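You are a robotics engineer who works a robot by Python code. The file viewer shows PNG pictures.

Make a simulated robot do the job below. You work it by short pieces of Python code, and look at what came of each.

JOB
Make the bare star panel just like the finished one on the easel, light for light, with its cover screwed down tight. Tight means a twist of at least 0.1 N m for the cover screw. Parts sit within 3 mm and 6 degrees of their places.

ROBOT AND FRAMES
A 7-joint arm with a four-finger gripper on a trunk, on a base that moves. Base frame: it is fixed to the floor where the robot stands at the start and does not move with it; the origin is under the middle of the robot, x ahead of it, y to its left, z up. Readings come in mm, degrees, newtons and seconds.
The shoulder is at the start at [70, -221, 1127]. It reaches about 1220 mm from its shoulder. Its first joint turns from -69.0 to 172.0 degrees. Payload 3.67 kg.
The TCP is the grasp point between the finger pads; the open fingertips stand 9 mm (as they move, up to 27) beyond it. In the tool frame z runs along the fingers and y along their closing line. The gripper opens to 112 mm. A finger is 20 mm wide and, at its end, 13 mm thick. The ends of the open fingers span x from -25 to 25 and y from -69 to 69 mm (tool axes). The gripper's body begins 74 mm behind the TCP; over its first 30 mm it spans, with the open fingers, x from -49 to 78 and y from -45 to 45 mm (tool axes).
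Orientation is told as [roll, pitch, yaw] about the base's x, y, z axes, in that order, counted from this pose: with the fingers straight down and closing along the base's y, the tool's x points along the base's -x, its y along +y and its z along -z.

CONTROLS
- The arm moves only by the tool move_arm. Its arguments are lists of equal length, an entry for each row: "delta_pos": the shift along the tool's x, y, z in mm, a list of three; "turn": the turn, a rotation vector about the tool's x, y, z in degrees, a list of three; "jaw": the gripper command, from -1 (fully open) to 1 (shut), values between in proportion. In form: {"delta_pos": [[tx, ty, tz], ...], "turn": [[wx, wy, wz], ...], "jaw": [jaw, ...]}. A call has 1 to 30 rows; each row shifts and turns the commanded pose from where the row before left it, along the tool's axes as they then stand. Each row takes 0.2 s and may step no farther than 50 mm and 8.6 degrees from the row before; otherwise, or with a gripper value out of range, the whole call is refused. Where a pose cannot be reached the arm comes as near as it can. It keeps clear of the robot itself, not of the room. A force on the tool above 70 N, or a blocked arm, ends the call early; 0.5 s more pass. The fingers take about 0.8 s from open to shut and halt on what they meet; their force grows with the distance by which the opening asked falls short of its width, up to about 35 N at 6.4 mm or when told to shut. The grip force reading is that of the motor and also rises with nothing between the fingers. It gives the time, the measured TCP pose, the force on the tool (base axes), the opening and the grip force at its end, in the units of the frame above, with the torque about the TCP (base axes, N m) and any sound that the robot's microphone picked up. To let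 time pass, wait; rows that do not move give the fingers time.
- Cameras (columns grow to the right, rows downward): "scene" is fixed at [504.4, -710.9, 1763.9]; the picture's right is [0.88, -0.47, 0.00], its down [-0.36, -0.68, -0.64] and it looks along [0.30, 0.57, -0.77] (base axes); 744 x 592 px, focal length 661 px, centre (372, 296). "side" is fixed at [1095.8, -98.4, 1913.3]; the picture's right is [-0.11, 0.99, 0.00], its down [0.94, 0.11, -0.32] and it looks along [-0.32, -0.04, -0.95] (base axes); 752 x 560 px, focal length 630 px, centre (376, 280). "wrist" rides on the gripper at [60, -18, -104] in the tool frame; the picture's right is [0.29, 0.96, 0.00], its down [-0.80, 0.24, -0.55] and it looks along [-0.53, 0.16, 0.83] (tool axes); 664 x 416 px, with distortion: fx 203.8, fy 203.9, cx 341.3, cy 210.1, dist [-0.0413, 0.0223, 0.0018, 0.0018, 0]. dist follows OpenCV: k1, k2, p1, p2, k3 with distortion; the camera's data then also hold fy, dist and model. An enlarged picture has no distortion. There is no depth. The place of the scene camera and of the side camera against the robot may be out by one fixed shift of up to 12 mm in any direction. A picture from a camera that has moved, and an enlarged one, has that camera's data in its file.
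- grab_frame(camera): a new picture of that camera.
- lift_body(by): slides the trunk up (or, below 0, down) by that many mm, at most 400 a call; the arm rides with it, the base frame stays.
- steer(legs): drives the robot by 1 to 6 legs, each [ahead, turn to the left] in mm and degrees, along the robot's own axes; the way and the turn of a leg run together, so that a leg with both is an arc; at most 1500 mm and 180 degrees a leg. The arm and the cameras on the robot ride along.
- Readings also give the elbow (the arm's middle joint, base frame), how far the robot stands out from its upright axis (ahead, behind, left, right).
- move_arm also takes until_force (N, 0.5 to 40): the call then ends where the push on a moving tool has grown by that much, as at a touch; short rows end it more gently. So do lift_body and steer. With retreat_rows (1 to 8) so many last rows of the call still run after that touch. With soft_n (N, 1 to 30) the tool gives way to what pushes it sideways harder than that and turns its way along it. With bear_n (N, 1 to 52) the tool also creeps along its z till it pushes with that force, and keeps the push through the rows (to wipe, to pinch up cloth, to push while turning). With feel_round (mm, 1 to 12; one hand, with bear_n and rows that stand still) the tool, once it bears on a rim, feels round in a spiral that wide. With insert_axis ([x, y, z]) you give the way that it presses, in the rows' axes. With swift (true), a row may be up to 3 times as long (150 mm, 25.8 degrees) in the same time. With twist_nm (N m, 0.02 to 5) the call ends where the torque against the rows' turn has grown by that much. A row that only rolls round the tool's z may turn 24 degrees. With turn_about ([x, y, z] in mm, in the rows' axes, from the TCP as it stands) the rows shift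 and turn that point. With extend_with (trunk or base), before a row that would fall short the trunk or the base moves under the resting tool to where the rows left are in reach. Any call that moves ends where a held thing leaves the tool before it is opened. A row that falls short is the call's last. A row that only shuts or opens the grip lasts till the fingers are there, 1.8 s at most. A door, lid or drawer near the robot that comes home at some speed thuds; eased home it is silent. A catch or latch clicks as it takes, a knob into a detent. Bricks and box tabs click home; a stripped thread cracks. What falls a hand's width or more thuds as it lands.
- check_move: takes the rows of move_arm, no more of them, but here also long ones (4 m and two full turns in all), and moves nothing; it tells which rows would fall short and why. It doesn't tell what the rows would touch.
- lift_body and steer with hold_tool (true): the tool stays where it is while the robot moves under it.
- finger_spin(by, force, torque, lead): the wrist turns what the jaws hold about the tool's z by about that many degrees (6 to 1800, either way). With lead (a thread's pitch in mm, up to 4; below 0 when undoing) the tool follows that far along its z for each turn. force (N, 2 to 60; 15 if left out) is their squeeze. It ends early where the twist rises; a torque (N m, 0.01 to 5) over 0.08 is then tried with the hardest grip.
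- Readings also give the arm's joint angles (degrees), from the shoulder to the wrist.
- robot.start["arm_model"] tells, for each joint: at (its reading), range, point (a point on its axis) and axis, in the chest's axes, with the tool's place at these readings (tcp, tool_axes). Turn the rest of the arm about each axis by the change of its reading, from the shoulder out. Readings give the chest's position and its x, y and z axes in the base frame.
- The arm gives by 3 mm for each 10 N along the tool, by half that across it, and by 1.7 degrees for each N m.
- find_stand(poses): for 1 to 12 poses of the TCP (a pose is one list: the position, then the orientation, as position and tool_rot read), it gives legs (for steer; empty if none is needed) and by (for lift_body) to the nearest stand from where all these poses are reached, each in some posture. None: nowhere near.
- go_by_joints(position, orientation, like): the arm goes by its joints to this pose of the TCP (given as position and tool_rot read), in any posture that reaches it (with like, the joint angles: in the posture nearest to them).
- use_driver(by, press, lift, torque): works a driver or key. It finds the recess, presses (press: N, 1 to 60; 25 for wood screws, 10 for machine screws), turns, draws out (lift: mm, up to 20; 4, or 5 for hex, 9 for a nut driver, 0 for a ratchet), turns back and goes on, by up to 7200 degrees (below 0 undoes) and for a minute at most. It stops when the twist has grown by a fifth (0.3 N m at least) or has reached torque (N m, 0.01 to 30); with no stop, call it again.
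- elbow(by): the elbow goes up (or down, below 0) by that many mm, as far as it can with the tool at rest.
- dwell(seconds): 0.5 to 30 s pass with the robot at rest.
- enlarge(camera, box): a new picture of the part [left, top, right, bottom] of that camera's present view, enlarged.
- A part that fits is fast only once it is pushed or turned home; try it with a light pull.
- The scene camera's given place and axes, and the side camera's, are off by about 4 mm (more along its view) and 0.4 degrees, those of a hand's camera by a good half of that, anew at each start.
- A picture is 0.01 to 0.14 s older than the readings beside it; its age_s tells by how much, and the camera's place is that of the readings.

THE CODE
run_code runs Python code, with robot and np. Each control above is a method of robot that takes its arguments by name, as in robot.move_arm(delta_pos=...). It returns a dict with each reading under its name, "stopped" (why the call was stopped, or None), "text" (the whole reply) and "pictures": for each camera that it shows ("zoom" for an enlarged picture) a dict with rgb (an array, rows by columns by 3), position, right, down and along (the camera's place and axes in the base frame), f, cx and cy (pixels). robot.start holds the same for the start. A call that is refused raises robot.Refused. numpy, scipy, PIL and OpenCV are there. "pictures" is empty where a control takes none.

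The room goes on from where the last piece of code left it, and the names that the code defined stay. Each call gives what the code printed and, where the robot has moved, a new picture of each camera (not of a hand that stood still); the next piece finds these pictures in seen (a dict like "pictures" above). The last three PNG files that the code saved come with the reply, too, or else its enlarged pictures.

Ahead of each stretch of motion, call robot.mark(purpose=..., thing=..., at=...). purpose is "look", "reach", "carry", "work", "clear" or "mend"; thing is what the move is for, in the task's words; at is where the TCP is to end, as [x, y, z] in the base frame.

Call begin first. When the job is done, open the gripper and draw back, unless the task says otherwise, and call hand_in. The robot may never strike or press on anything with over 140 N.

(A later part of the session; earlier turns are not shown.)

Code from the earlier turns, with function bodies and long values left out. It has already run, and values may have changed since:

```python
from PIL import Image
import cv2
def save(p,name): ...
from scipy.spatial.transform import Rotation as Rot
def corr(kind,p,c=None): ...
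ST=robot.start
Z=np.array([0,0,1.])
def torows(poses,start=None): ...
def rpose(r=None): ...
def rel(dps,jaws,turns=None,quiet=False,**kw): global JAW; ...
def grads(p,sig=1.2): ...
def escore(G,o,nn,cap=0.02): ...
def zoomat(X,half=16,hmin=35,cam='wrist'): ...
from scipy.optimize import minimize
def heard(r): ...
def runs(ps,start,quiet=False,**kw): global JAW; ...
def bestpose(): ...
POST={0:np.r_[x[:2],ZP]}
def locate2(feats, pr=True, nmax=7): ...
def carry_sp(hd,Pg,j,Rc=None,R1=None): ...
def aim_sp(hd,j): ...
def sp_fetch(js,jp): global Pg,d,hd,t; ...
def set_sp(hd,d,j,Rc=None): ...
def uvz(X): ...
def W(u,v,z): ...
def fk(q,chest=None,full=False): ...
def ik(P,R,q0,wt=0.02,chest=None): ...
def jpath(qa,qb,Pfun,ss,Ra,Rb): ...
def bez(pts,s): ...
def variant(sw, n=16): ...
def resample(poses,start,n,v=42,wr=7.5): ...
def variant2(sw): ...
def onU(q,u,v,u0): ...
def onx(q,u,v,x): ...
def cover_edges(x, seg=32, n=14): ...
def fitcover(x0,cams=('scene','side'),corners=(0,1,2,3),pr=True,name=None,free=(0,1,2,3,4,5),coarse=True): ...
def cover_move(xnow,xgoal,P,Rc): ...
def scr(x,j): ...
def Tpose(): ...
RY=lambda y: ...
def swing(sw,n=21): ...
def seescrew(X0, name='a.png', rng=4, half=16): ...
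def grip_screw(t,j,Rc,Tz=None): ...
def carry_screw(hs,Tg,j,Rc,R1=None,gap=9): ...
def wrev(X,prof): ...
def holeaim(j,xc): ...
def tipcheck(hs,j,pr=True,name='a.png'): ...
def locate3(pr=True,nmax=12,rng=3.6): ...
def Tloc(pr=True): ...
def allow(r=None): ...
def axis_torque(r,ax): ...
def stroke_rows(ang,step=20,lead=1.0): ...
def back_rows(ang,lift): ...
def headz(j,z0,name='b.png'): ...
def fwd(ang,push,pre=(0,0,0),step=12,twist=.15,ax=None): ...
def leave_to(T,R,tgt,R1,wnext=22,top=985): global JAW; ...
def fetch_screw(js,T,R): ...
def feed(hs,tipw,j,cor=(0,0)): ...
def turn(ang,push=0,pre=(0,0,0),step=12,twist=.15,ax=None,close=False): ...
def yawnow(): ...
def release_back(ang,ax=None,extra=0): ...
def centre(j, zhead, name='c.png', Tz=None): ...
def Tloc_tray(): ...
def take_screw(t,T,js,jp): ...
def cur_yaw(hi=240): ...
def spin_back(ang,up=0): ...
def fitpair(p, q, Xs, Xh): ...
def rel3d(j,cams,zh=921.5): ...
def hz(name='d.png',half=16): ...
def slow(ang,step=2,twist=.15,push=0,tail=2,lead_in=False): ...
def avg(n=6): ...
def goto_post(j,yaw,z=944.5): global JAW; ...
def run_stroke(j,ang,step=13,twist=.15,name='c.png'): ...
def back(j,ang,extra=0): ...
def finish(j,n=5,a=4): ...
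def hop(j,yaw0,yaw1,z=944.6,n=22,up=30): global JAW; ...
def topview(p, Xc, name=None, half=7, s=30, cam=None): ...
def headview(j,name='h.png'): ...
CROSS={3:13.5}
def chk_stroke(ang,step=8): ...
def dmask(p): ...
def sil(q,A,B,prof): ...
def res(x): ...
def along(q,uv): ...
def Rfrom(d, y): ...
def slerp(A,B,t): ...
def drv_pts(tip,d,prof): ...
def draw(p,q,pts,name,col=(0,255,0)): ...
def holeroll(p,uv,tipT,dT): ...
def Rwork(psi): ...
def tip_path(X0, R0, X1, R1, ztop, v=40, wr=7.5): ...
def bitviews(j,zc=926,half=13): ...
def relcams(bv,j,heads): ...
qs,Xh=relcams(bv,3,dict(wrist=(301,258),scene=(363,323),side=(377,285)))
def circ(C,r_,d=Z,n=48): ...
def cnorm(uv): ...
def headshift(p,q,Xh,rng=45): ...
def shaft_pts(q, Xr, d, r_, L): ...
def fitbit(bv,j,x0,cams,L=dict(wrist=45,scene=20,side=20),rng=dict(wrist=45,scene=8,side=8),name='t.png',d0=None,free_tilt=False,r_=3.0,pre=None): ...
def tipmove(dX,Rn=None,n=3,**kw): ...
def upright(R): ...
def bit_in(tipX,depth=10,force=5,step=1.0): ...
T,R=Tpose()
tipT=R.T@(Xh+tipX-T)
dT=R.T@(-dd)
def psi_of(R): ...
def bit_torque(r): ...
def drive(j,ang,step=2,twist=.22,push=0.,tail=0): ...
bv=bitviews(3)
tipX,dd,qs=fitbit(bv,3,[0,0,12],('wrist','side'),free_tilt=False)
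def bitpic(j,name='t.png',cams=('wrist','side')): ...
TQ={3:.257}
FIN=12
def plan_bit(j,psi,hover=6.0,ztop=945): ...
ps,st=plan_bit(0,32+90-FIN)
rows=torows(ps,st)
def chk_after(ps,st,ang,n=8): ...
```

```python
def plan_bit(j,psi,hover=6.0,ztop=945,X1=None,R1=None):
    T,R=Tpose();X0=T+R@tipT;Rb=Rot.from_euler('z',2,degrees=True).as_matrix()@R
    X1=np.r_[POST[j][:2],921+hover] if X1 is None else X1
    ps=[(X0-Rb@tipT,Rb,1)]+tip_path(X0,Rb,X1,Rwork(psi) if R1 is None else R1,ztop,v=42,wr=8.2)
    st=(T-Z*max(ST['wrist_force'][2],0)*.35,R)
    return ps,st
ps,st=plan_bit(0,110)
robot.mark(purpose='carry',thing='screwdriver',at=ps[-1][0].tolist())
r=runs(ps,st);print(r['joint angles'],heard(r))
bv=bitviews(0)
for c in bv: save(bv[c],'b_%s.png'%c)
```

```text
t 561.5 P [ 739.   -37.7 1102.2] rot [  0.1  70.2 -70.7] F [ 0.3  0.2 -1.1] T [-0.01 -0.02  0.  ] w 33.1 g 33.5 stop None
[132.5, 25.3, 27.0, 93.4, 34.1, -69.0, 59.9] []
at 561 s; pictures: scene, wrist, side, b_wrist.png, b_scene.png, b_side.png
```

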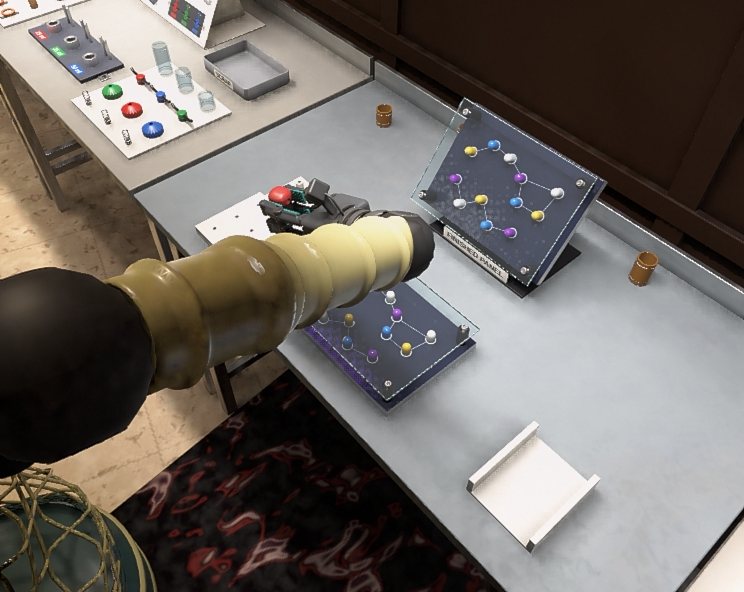

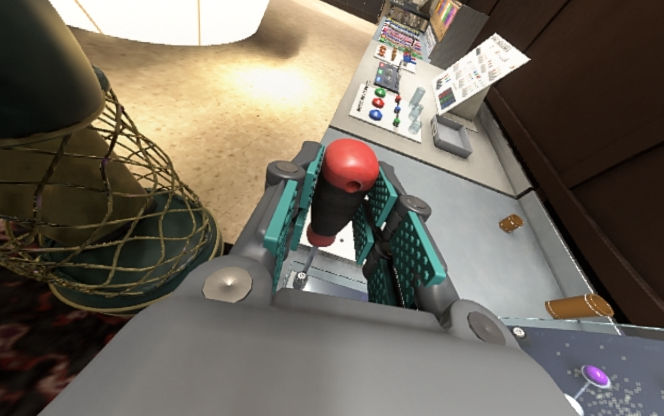

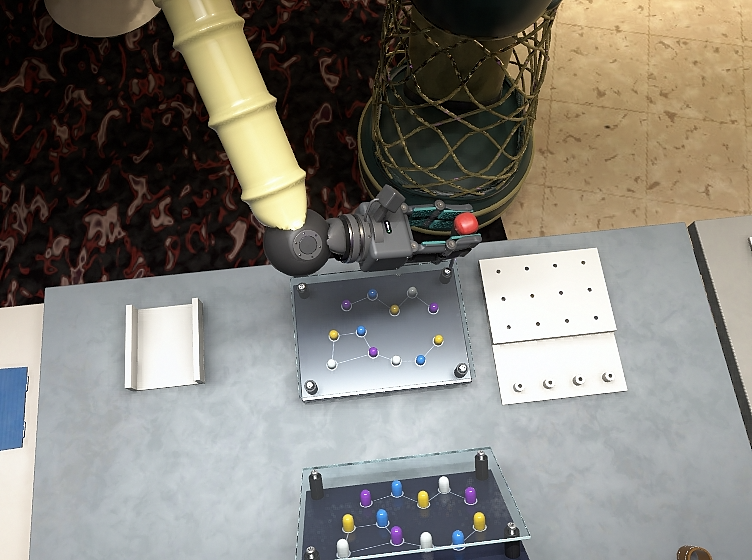

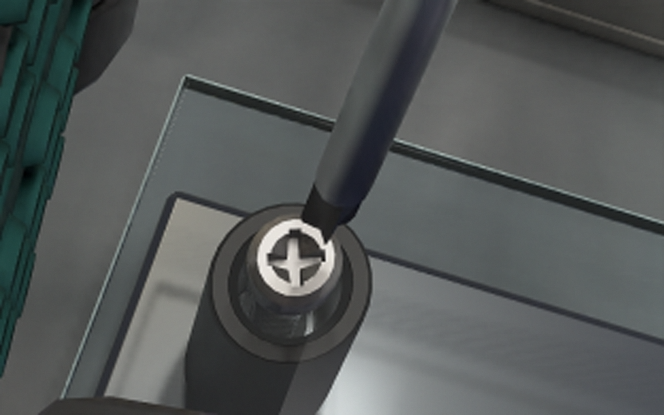

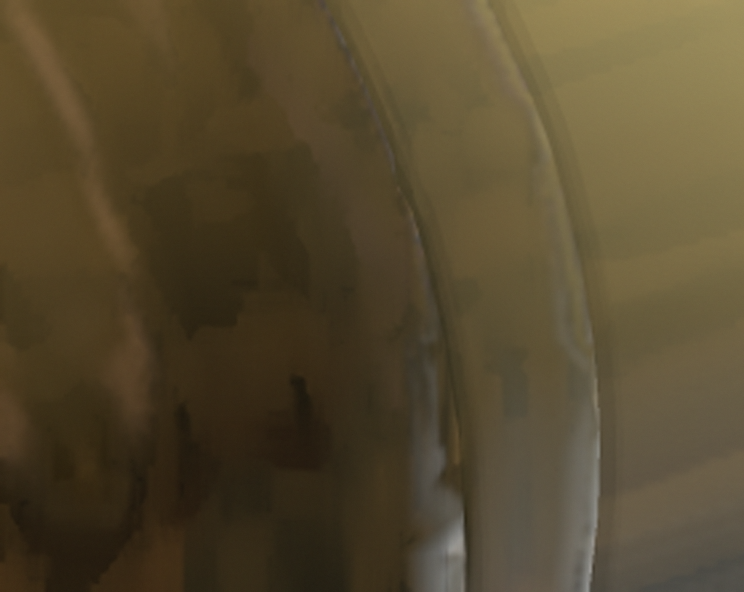

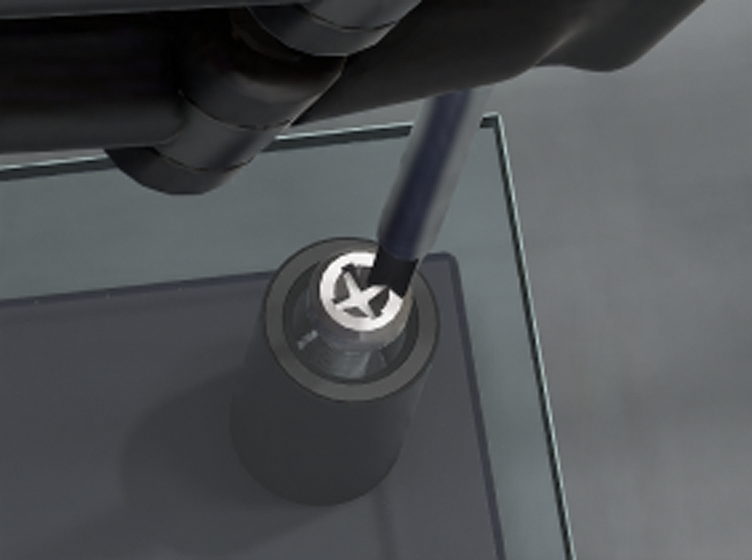

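```python
tipX,dd,qs=fitbit(bv,0,[1,2,22],('wrist','side'),L=dict(wrist=45,side=30),free_tilt=False,pre=dict(wrist=(297,258)),d0=-(Tpose()[1]@dT))
print('by readings',Tpose()[0]+Tpose()[1]@tipT-np.r_[POST[0][:2],921])
```

```text
wrist head at [295.5 256.8] 0.73
side head at [361.2 290.5] 0.65
ring [ 1.14  2.45 21.1 ] score 0.56 tip off head [0.99 2.47 5.8 ] dir [ 0.01 -0.    1.  ]
by readings [0.6  2.27 7.03]
at 561 s; pictures: t.png
```

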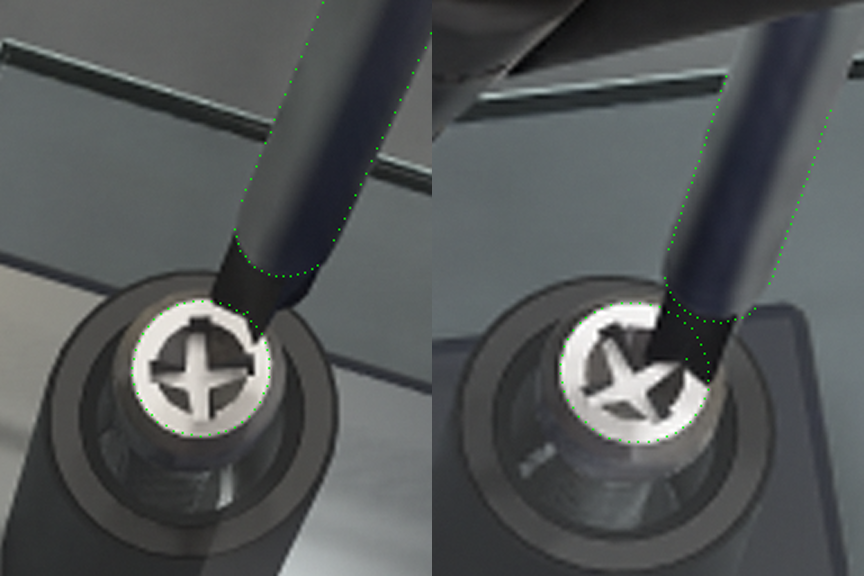

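```python
def seat_bit(j,tipX,dpsi=0,press=3.2):
    T,R=Tpose();X0=T+R@tipT;Rn=Rot.from_euler('z',dpsi,degrees=True).as_matrix()@R
    h=tipX[2];zs=[h-(h-2.5)*.4,2.5,1.2,-.5,-2.5,-4.5,-2.95-press,-2.95-press,-2.95-press];ws=[.65,1,1,1,1,1,1,1,1];ps=[]
    for z,w in zip(zs,ws):
        Ri=slerp(R,Rn,w);ps.append((X0+np.r_[-tipX[:2]*w,z-h]-Ri@tipT,Ri,1))
    robot.mark(purpose='work',thing='cover screw',at=(ps[-1][0]+Z*press).tolist())
    r=runs(ps,(T,R));print([l for l in r['text'].split('\n') if 'mean' in l],heard(r),'tip moved',Tpose()[0]+Tpose()[1]@tipT-X0,'torque',round(bit_torque(r),3));return r
r=seat_bit(0,tipX,3)
bv=bitviews(0)
tipX,dd,qs=fitbit(bv,0,[0,0,12.5],('wrist','side'),L=dict(wrist=45,side=30),free_tilt=False,d0=-(Tpose()[1]@dT))
```

```text
t 563.3 P [ 739.5  -40.1 1092.7] rot [ -0.4  70.6 -67.9] F [-0.6 -0.1  5.8] T [0.08 0.17 0.03] w 33.1 g 33.0 stop None
['mean force: [-0.44, 0.16, 5.4]'] [] tip moved [-0.91 -1.87 -9.87] torque 0.019
wrist head at [295.7 258.8] 0.6
side head at [361.2 290.5] 0.65
ring [ 0.12  0.34 11.42] score 0.59 tip off head [-0.07  0.43 -3.88] dir [ 0.01 -0.01  1.  ]
at 563 s; pictures: scene, wrist, side, t.png
```

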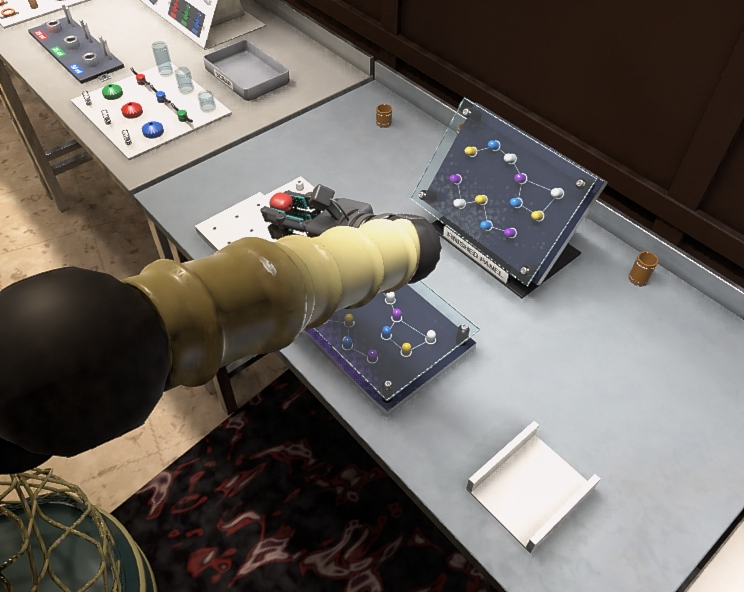

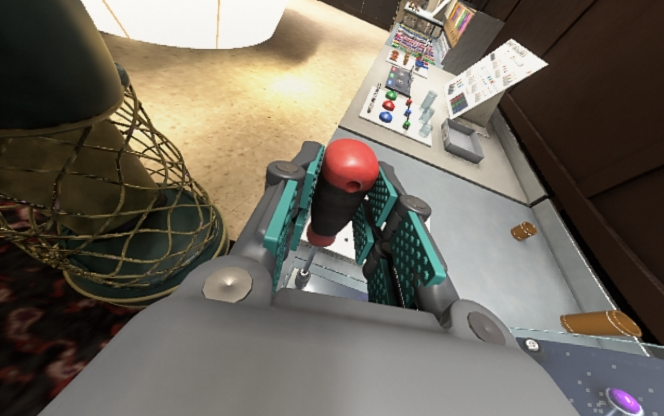

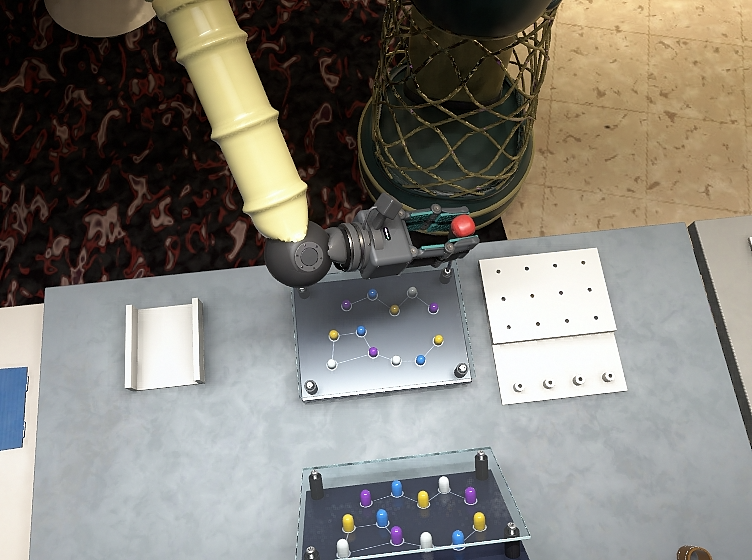

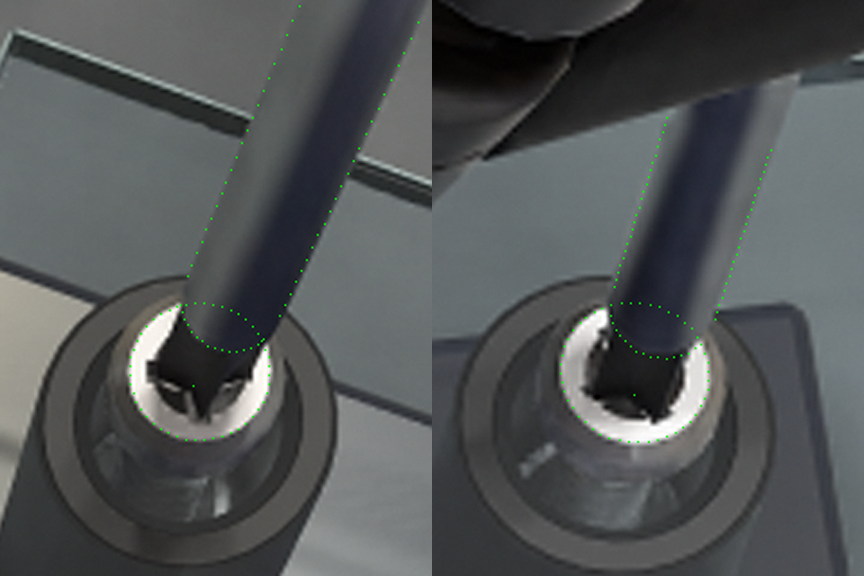

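```python
r=drive(0,70,2.5,.23,push=1.3)
bitpic(0)
```

```text
t 564.7 P [ 735.6  -37.8 1095.8] rot [  0.3  70.3 -73.3] F [-0.3  1.1 -0.8] T [-0.04 -0.04  0.01] w 33.1 g 33.9 stop stopped in row 5: the torque grew by the amount asked; the commanded pose is now the measured one
[] turned 5.9 psi 106.5 bit torque 0.012 [132.9, 26.0, 26.3, 95.4, 35.6, -66.0, 59.1]
at 565 s; pictures: scene, wrist, side, t.png
```

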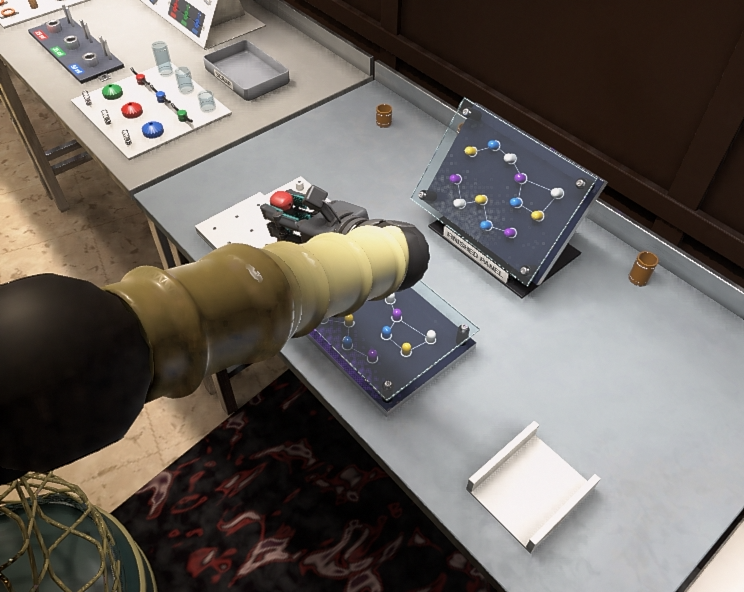

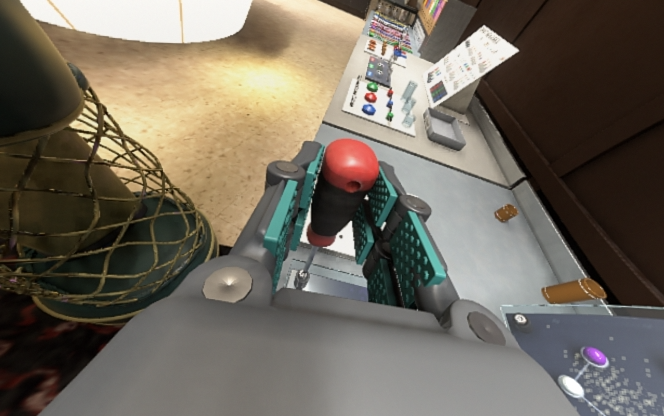

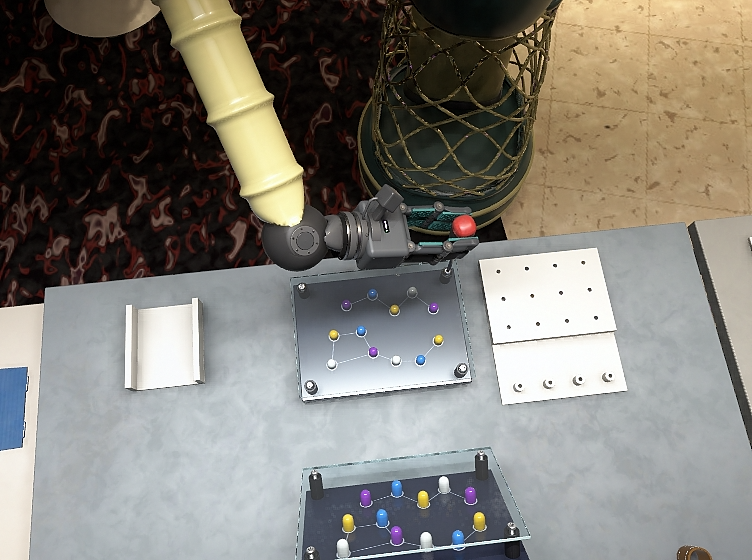

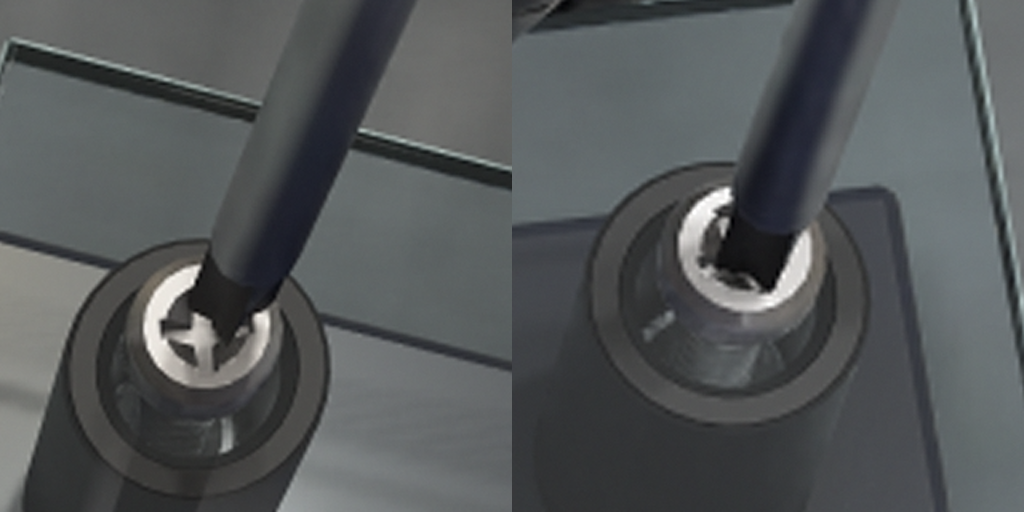

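```python
bv=bitviews(0)
tipX,dd,qs=fitbit(bv,0,[0,1,15.5],('wrist','side'),L=dict(wrist=45,side=30),free_tilt=False,d0=-(Tpose()[1]@dT))
print('by readings',Tpose()[0]+Tpose()[1]@tipT-np.r_[POST[0][:2],921])
```

```text
wrist head at [301.7 255.6] 0.63
side head at [361.2 290.5] 0.63
ring [ 0.71  0.92 12.98] score 0.57 tip off head [ 0.61  0.95 -2.32] dir [ 0.01 -0.    1.  ]
by readings [-0.5   2.04  0.61]
at 565 s; pictures: t.png
```

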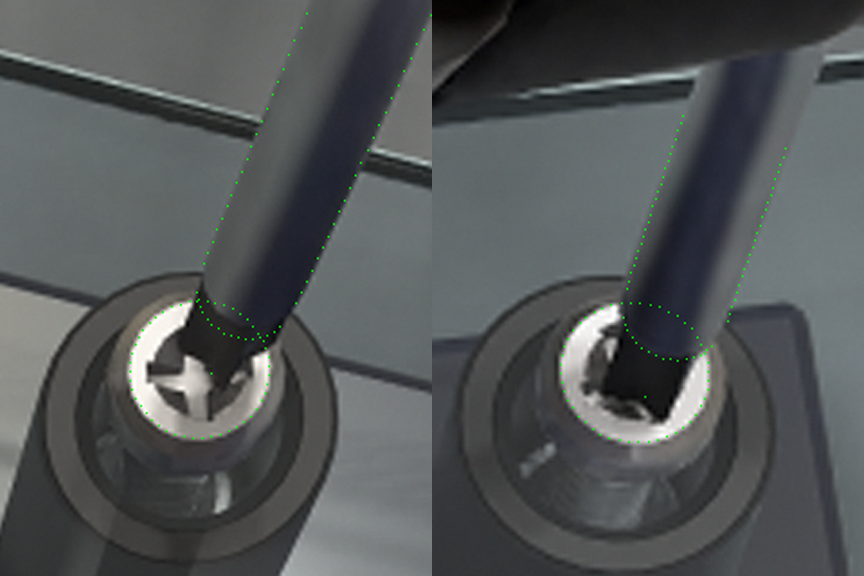

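```python
T,R=Tpose();X0=T+R@tipT;Rn=Rot.from_euler('z',3,degrees=True).as_matrix()@R
ps=[(X0+np.array([-.4,-1.2,z])-Rn@tipT,Rn,1) for z in (-.3,-2.2,-4.2,-6.3,-6.8,-6.8)]
robot.mark(purpose='work',thing='cover screw',at=(ps[-1][0]+Z*3.5).tolist())
r=runs(ps,(T,R));print('tip moved',Tpose()[0]+Tpose()[1]@tipT-X0,round(bit_torque(r),3))
bitpic(0,'t0.png')
if 4<r['wrist_force'][2]<13:
    r=drive(0,16,2,.36,push=.5)
    bitpic(0,'t1.png')
```

```text
t 565.9 P [ 738.   -41.6 1091.7] rot [  0.5  70.8 -70.1] F [ 0.2  0.3 11.9] T [0.16 0.1  0.  ] w 33.1 g 33.6 stop None
tip moved [ 0.23 -2.07 -3.53] 0.006
t 569.0 P [ 732.   -42.7 1093. ] rot [  2.1  71.1 -84. ] F [ 0.9  0.4 15.2] T [ 0.24 -0.07  0.32] w 33.1 g 33.4 stop None
[] turned 15.5 psi 93.8 bit torque 0.339 [135.9, 30.2, 25.9, 103.4, 42.0, -52.3, 56.9]
at 569 s; pictures: scene, wrist, side, t0.png, t1.png
```

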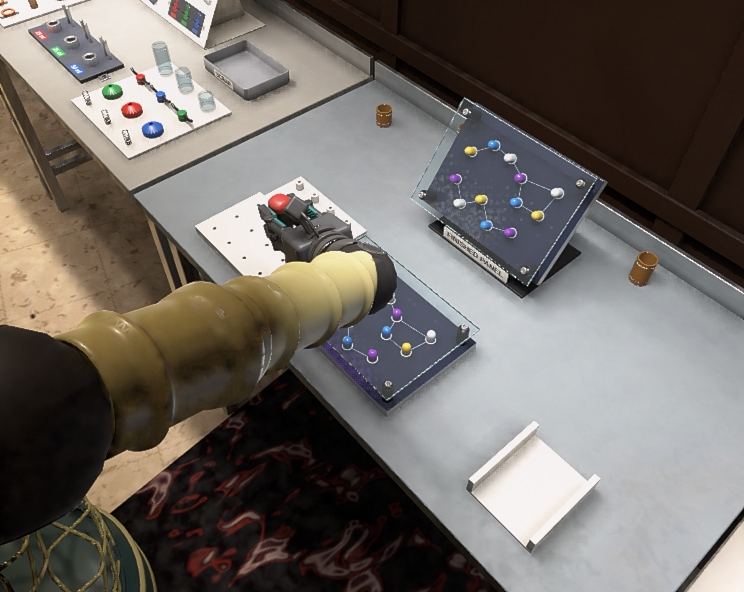

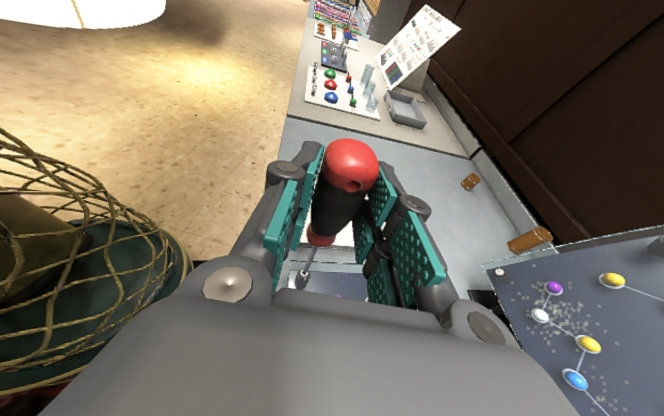

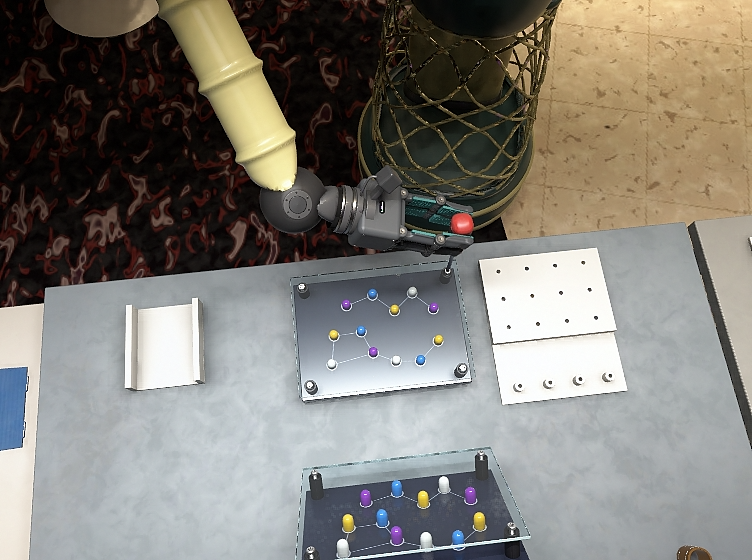

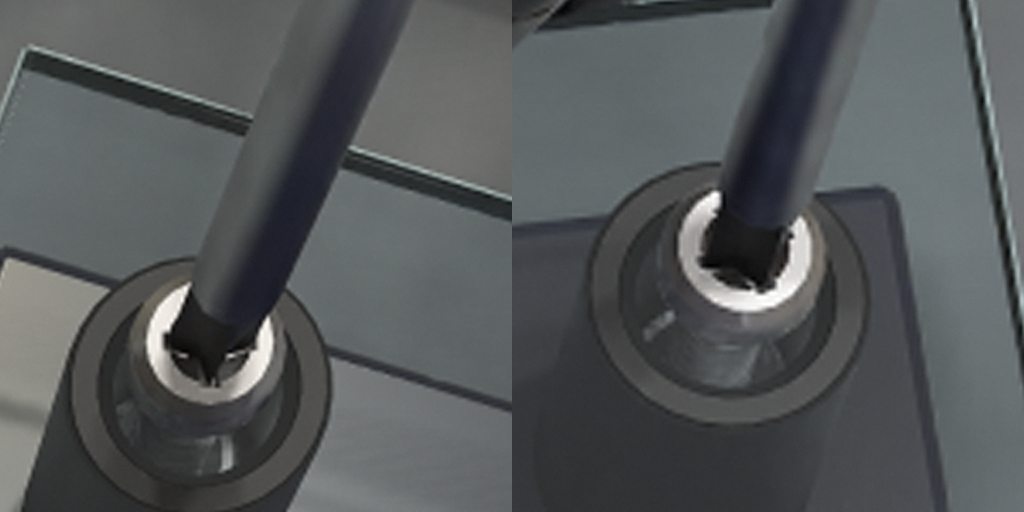

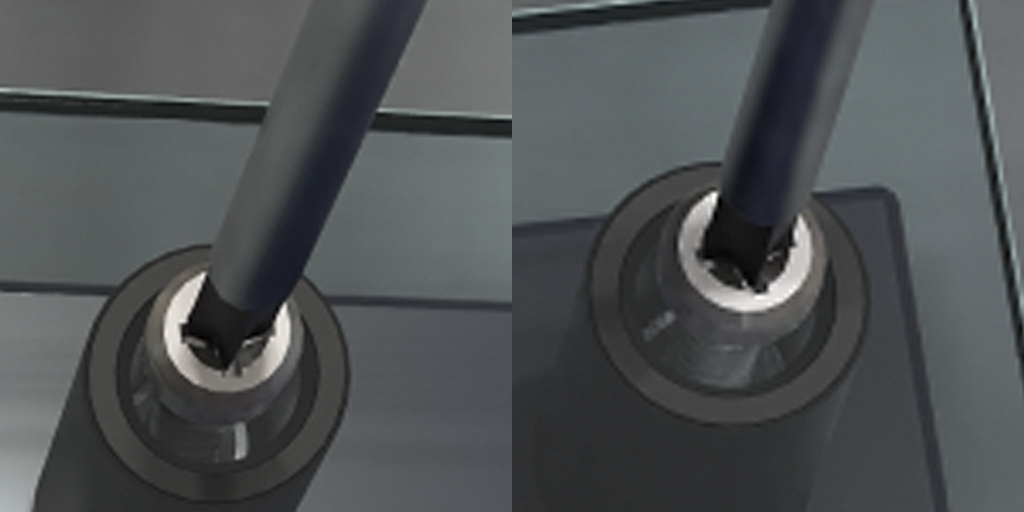

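```python
TQ[0]=.34
ims=[]
for j in (2,1,3):
    Xh=np.r_[POST[j][:2],921.];p=zoomat(Xh,9,hmin=10,cam='side');q=corr('side',p)
    ims.append(topview(p,Xh,None,half=6,s=30,cam=q))
Image.fromarray(np.hstack(ims)).save('t.png')
for psi in (38,128):
    ps,st=plan_bit(2,psi);print(psi,len(ps),chk_after(ps,st,70))
```

```text
38 16 every row is in reach
128 12 every row is in reach
at 569 s; pictures: scene, wrist, side, t.png
```

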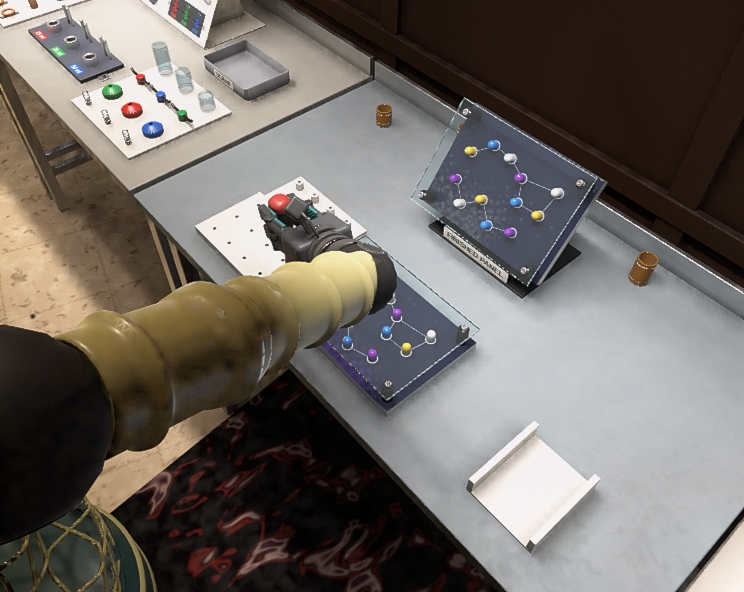

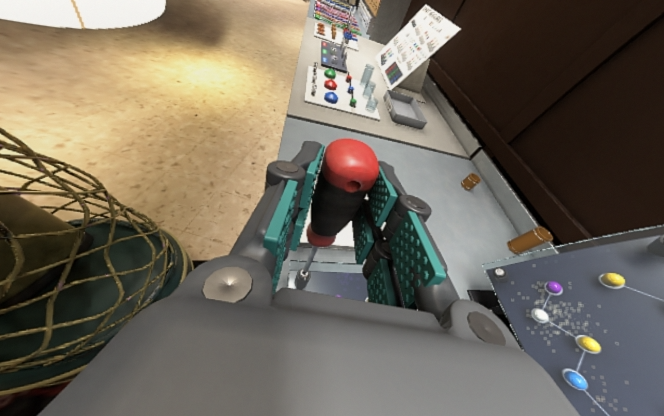

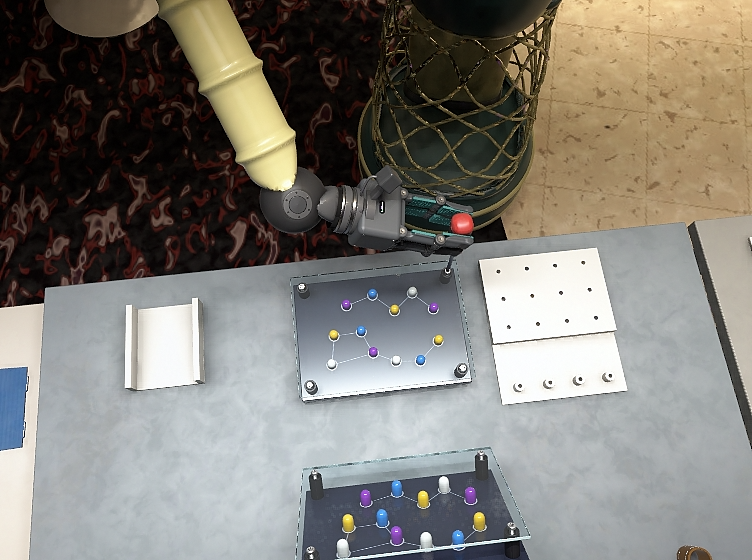

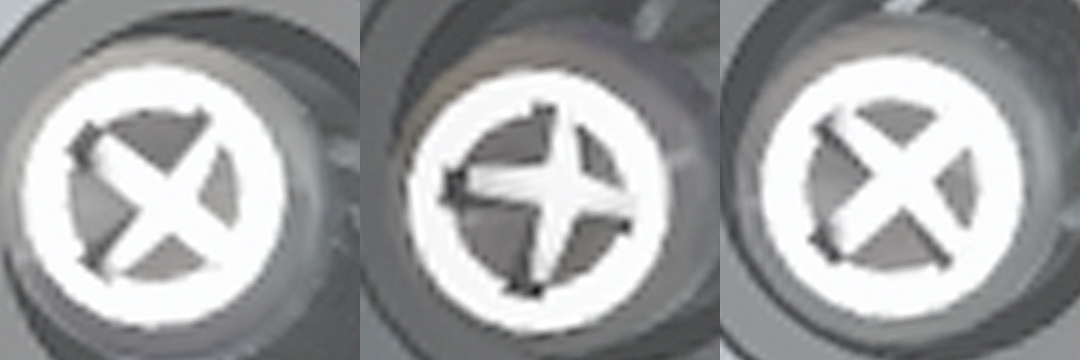

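```python
FIN=14;CROSS[2]=52;CROSS[1]=82.4
ps,st=plan_bit(2,52+90-FIN,hover=5.5)
robot.mark(purpose='carry',thing='screwdriver',at=ps[-1][0].tolist())
r=runs(ps,st);print(r['joint angles'],heard(r))
bv=bitviews(2)
for c in bv: save(bv[c],'b_%s.png'%c)
print('by readings',Tpose()[0]+Tpose()[1]@tipT-np.r_[POST[2][:2],921])
```

```text
t 571.8 P [ 902.6   -1.2 1096.8] rot [ -1.4  70.  -54.1] F [ 0.8 -0.3  0. ] T [-0.02 -0.01  0.01] w 33.1 g 33.3 stop None
[109.4, 7.5, 32.5, 41.2, 29.8, -104.7, 67.9] []
by readings [-0.04 -2.74  1.25]
at 572 s; pictures: scene, wrist, side, b_wrist.png, b_scene.png, b_side.png
```

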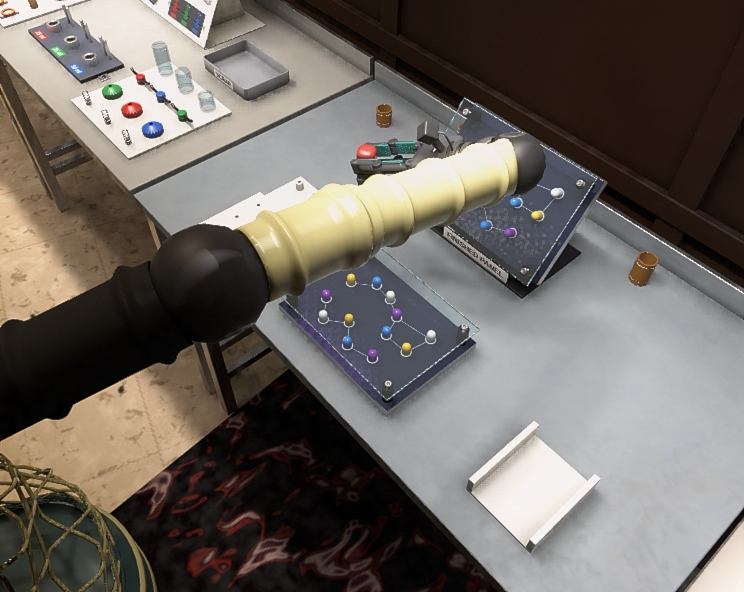

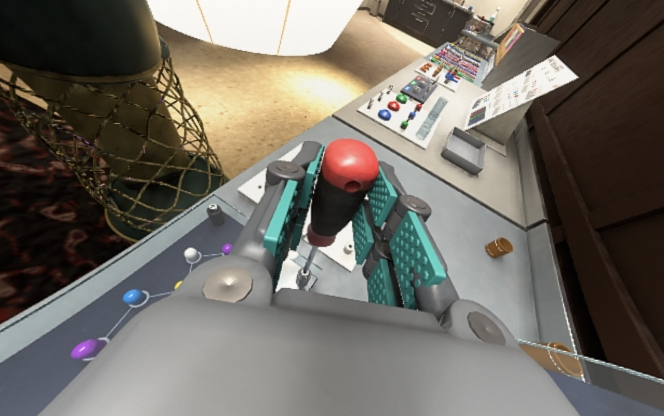

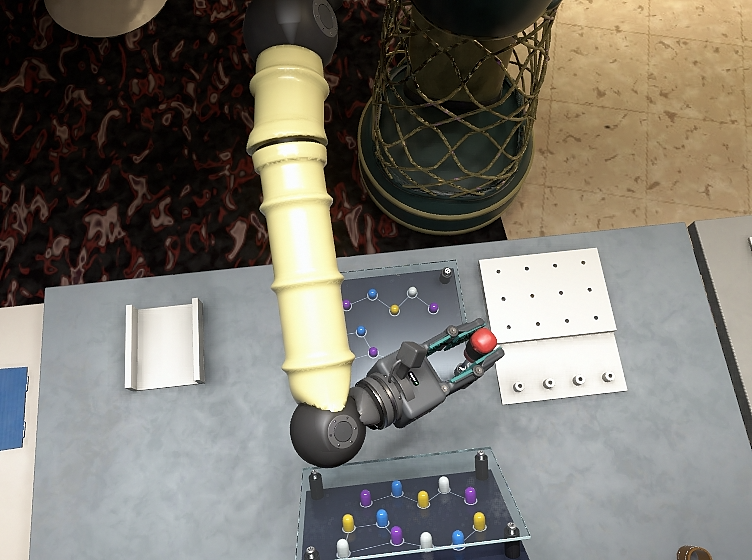

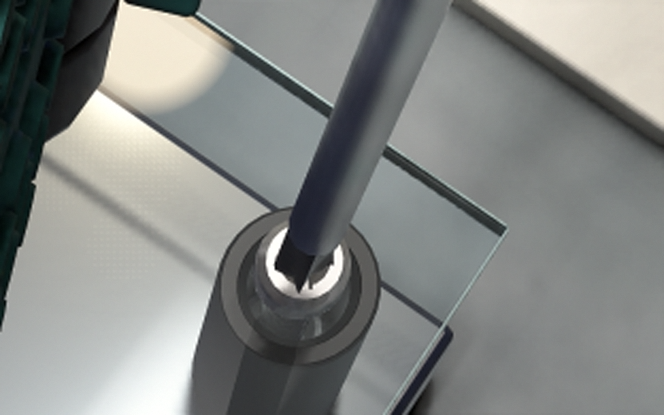

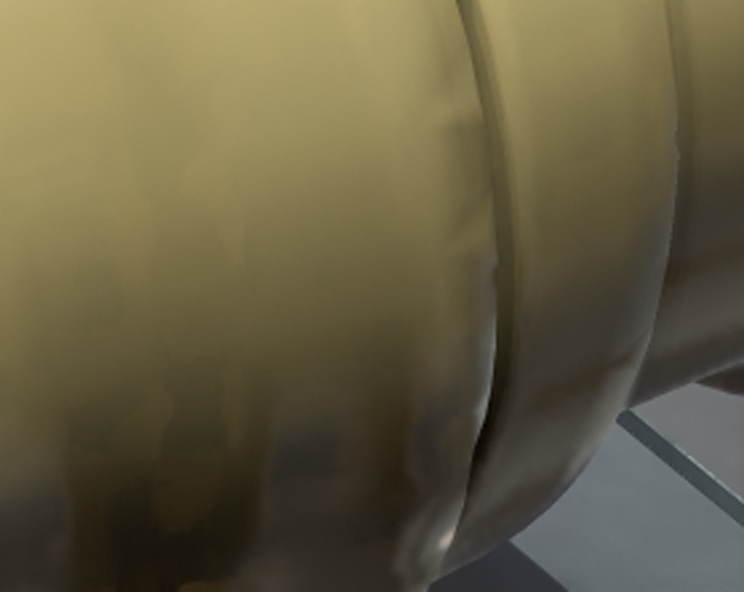

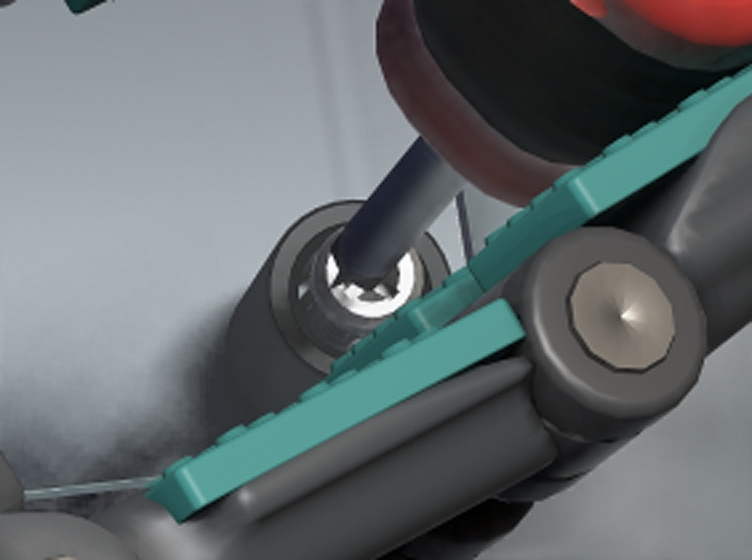

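```python
tipX,dd,qs=fitbit(bv,2,[0,-2,16],('wrist','side'),L=dict(wrist=45,side=30),free_tilt=False,pre=dict(wrist=(305,262)),d0=-(Tpose()[1]@dT))
# with the height held at several values
Xh=np.r_[POST[2][:2],921.];Gs={c:grads(bv[c]) for c in qs};LL=dict(wrist=45,side=30)
for z in (13.5,15,16.5,18):
    f=lambda x:-sum(float(escore(Gs[c],*shaft_pts(qs[c],Xh+np.r_[x,z],dd,3.0,LL[c]))) for c in qs)/2
    s=min((minimize(f,np.array([a,b]),method='Nelder-Mead',options=dict(initial_simplex=np.array([[a,b],[a+.4,b],[a,b+.4]]))) for a in(-1,0,1) for b in(-3,-2,-1,0)),key=lambda s:s.fun)
    print(z-15.3,np.round(s.x,2),round(-s.fun,3))
```

```text
wrist head at [303.8 260.8] 0.59
side head at [369.6 272.9] 0.54
ring [ 1.09 -2.31 17.76] score 0.71 tip off head [ 0.9  -2.5   2.46] dir [0.01 0.01 1.  ]
-1.8000000000000007 [ 1.18 -2.44] 0.679
-0.3000000000000007 [ 1.22 -2.53] 0.671
1.1999999999999993 [ 0.88 -2.1 ] 0.687
2.6999999999999993 [ 1.14 -2.37] 0.704
at 572 s; pictures: t.png
```

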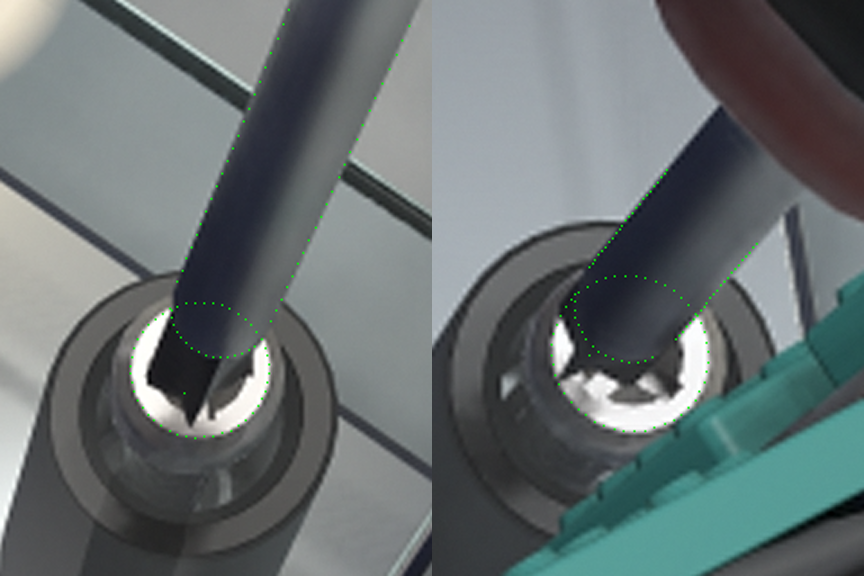

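```python
r=seat_bit(2,np.array([.9,-2.4,2.3]),0,press=3.0)
bv=bitviews(2)
tipX,dd,qs=fitbit(bv,2,[0,0,12.5],('wrist','side'),L=dict(wrist=45,side=30),free_tilt=False,d0=-(Tpose()[1]@dT))
print('by readings',Tpose()[0]+Tpose()[1]@tipT-np.r_[POST[2][:2],921])
```

```text
t 573.6 P [ 902.8    0.9 1093.2] rot [ -0.8  70.3 -53.5] F [0.1 0.2 8.2] T [0.16 0.09 0.03] w 33.1 g 33.4 stop None
['mean force: [0.65, 0.53, 7.9]'] [] tip moved [-0.84  3.15 -3.64] torque 0.034
wrist head at [293.1 249.5] 0.6
side head at [369.3 272.9] 0.58
ring [-0.35  0.59 10.56] score 0.68 tip off head [-0.52  0.52 -4.74] dir [0.01 0.   1.  ]
by readings [-0.88  0.41 -2.4 ]
at 574 s; pictures: scene, wrist, side, t.png
```

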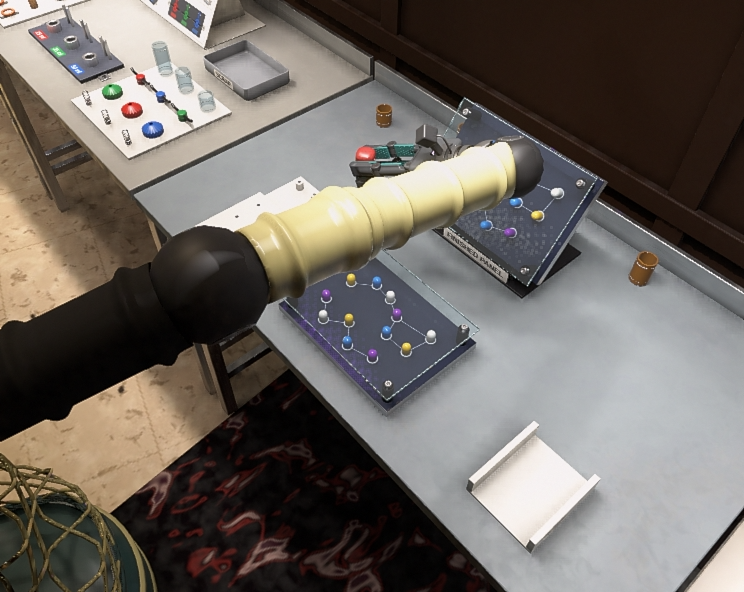

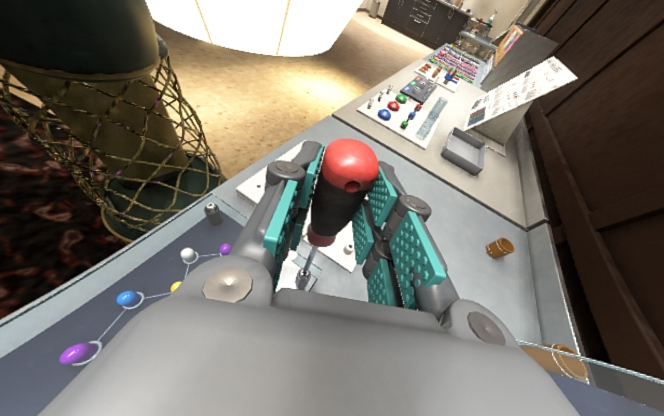

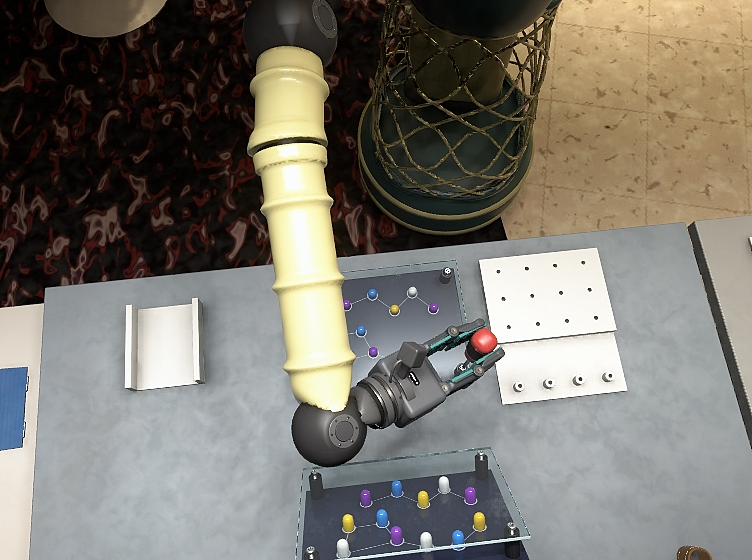

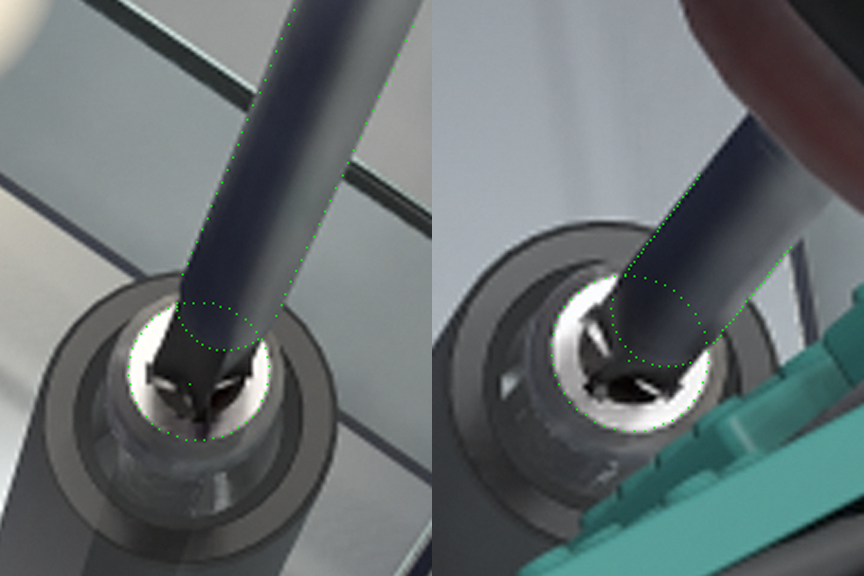

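```python
r=drive(2,72,2.4,.26,push=.6)
bitpic(2)
```

```text
t 580.0 P [ 890.2   -4.1 1095.8] rot [  1.1  70.5 -88.4] F [ 0.2 -0.2 -0.8] T [-0.01 -0.02  0.  ] w 33.1 g 33.6 stop stopped in row 16: the torque grew by the amount asked; the commanded pose is now the measured one
[] turned 36.7 psi 90.5 bit torque 0.004 [124.5, 20.1, 29.9, 78.0, 42.3, -58.5, 66.3]
at 580 s; pictures: scene, wrist, side, t.png
```

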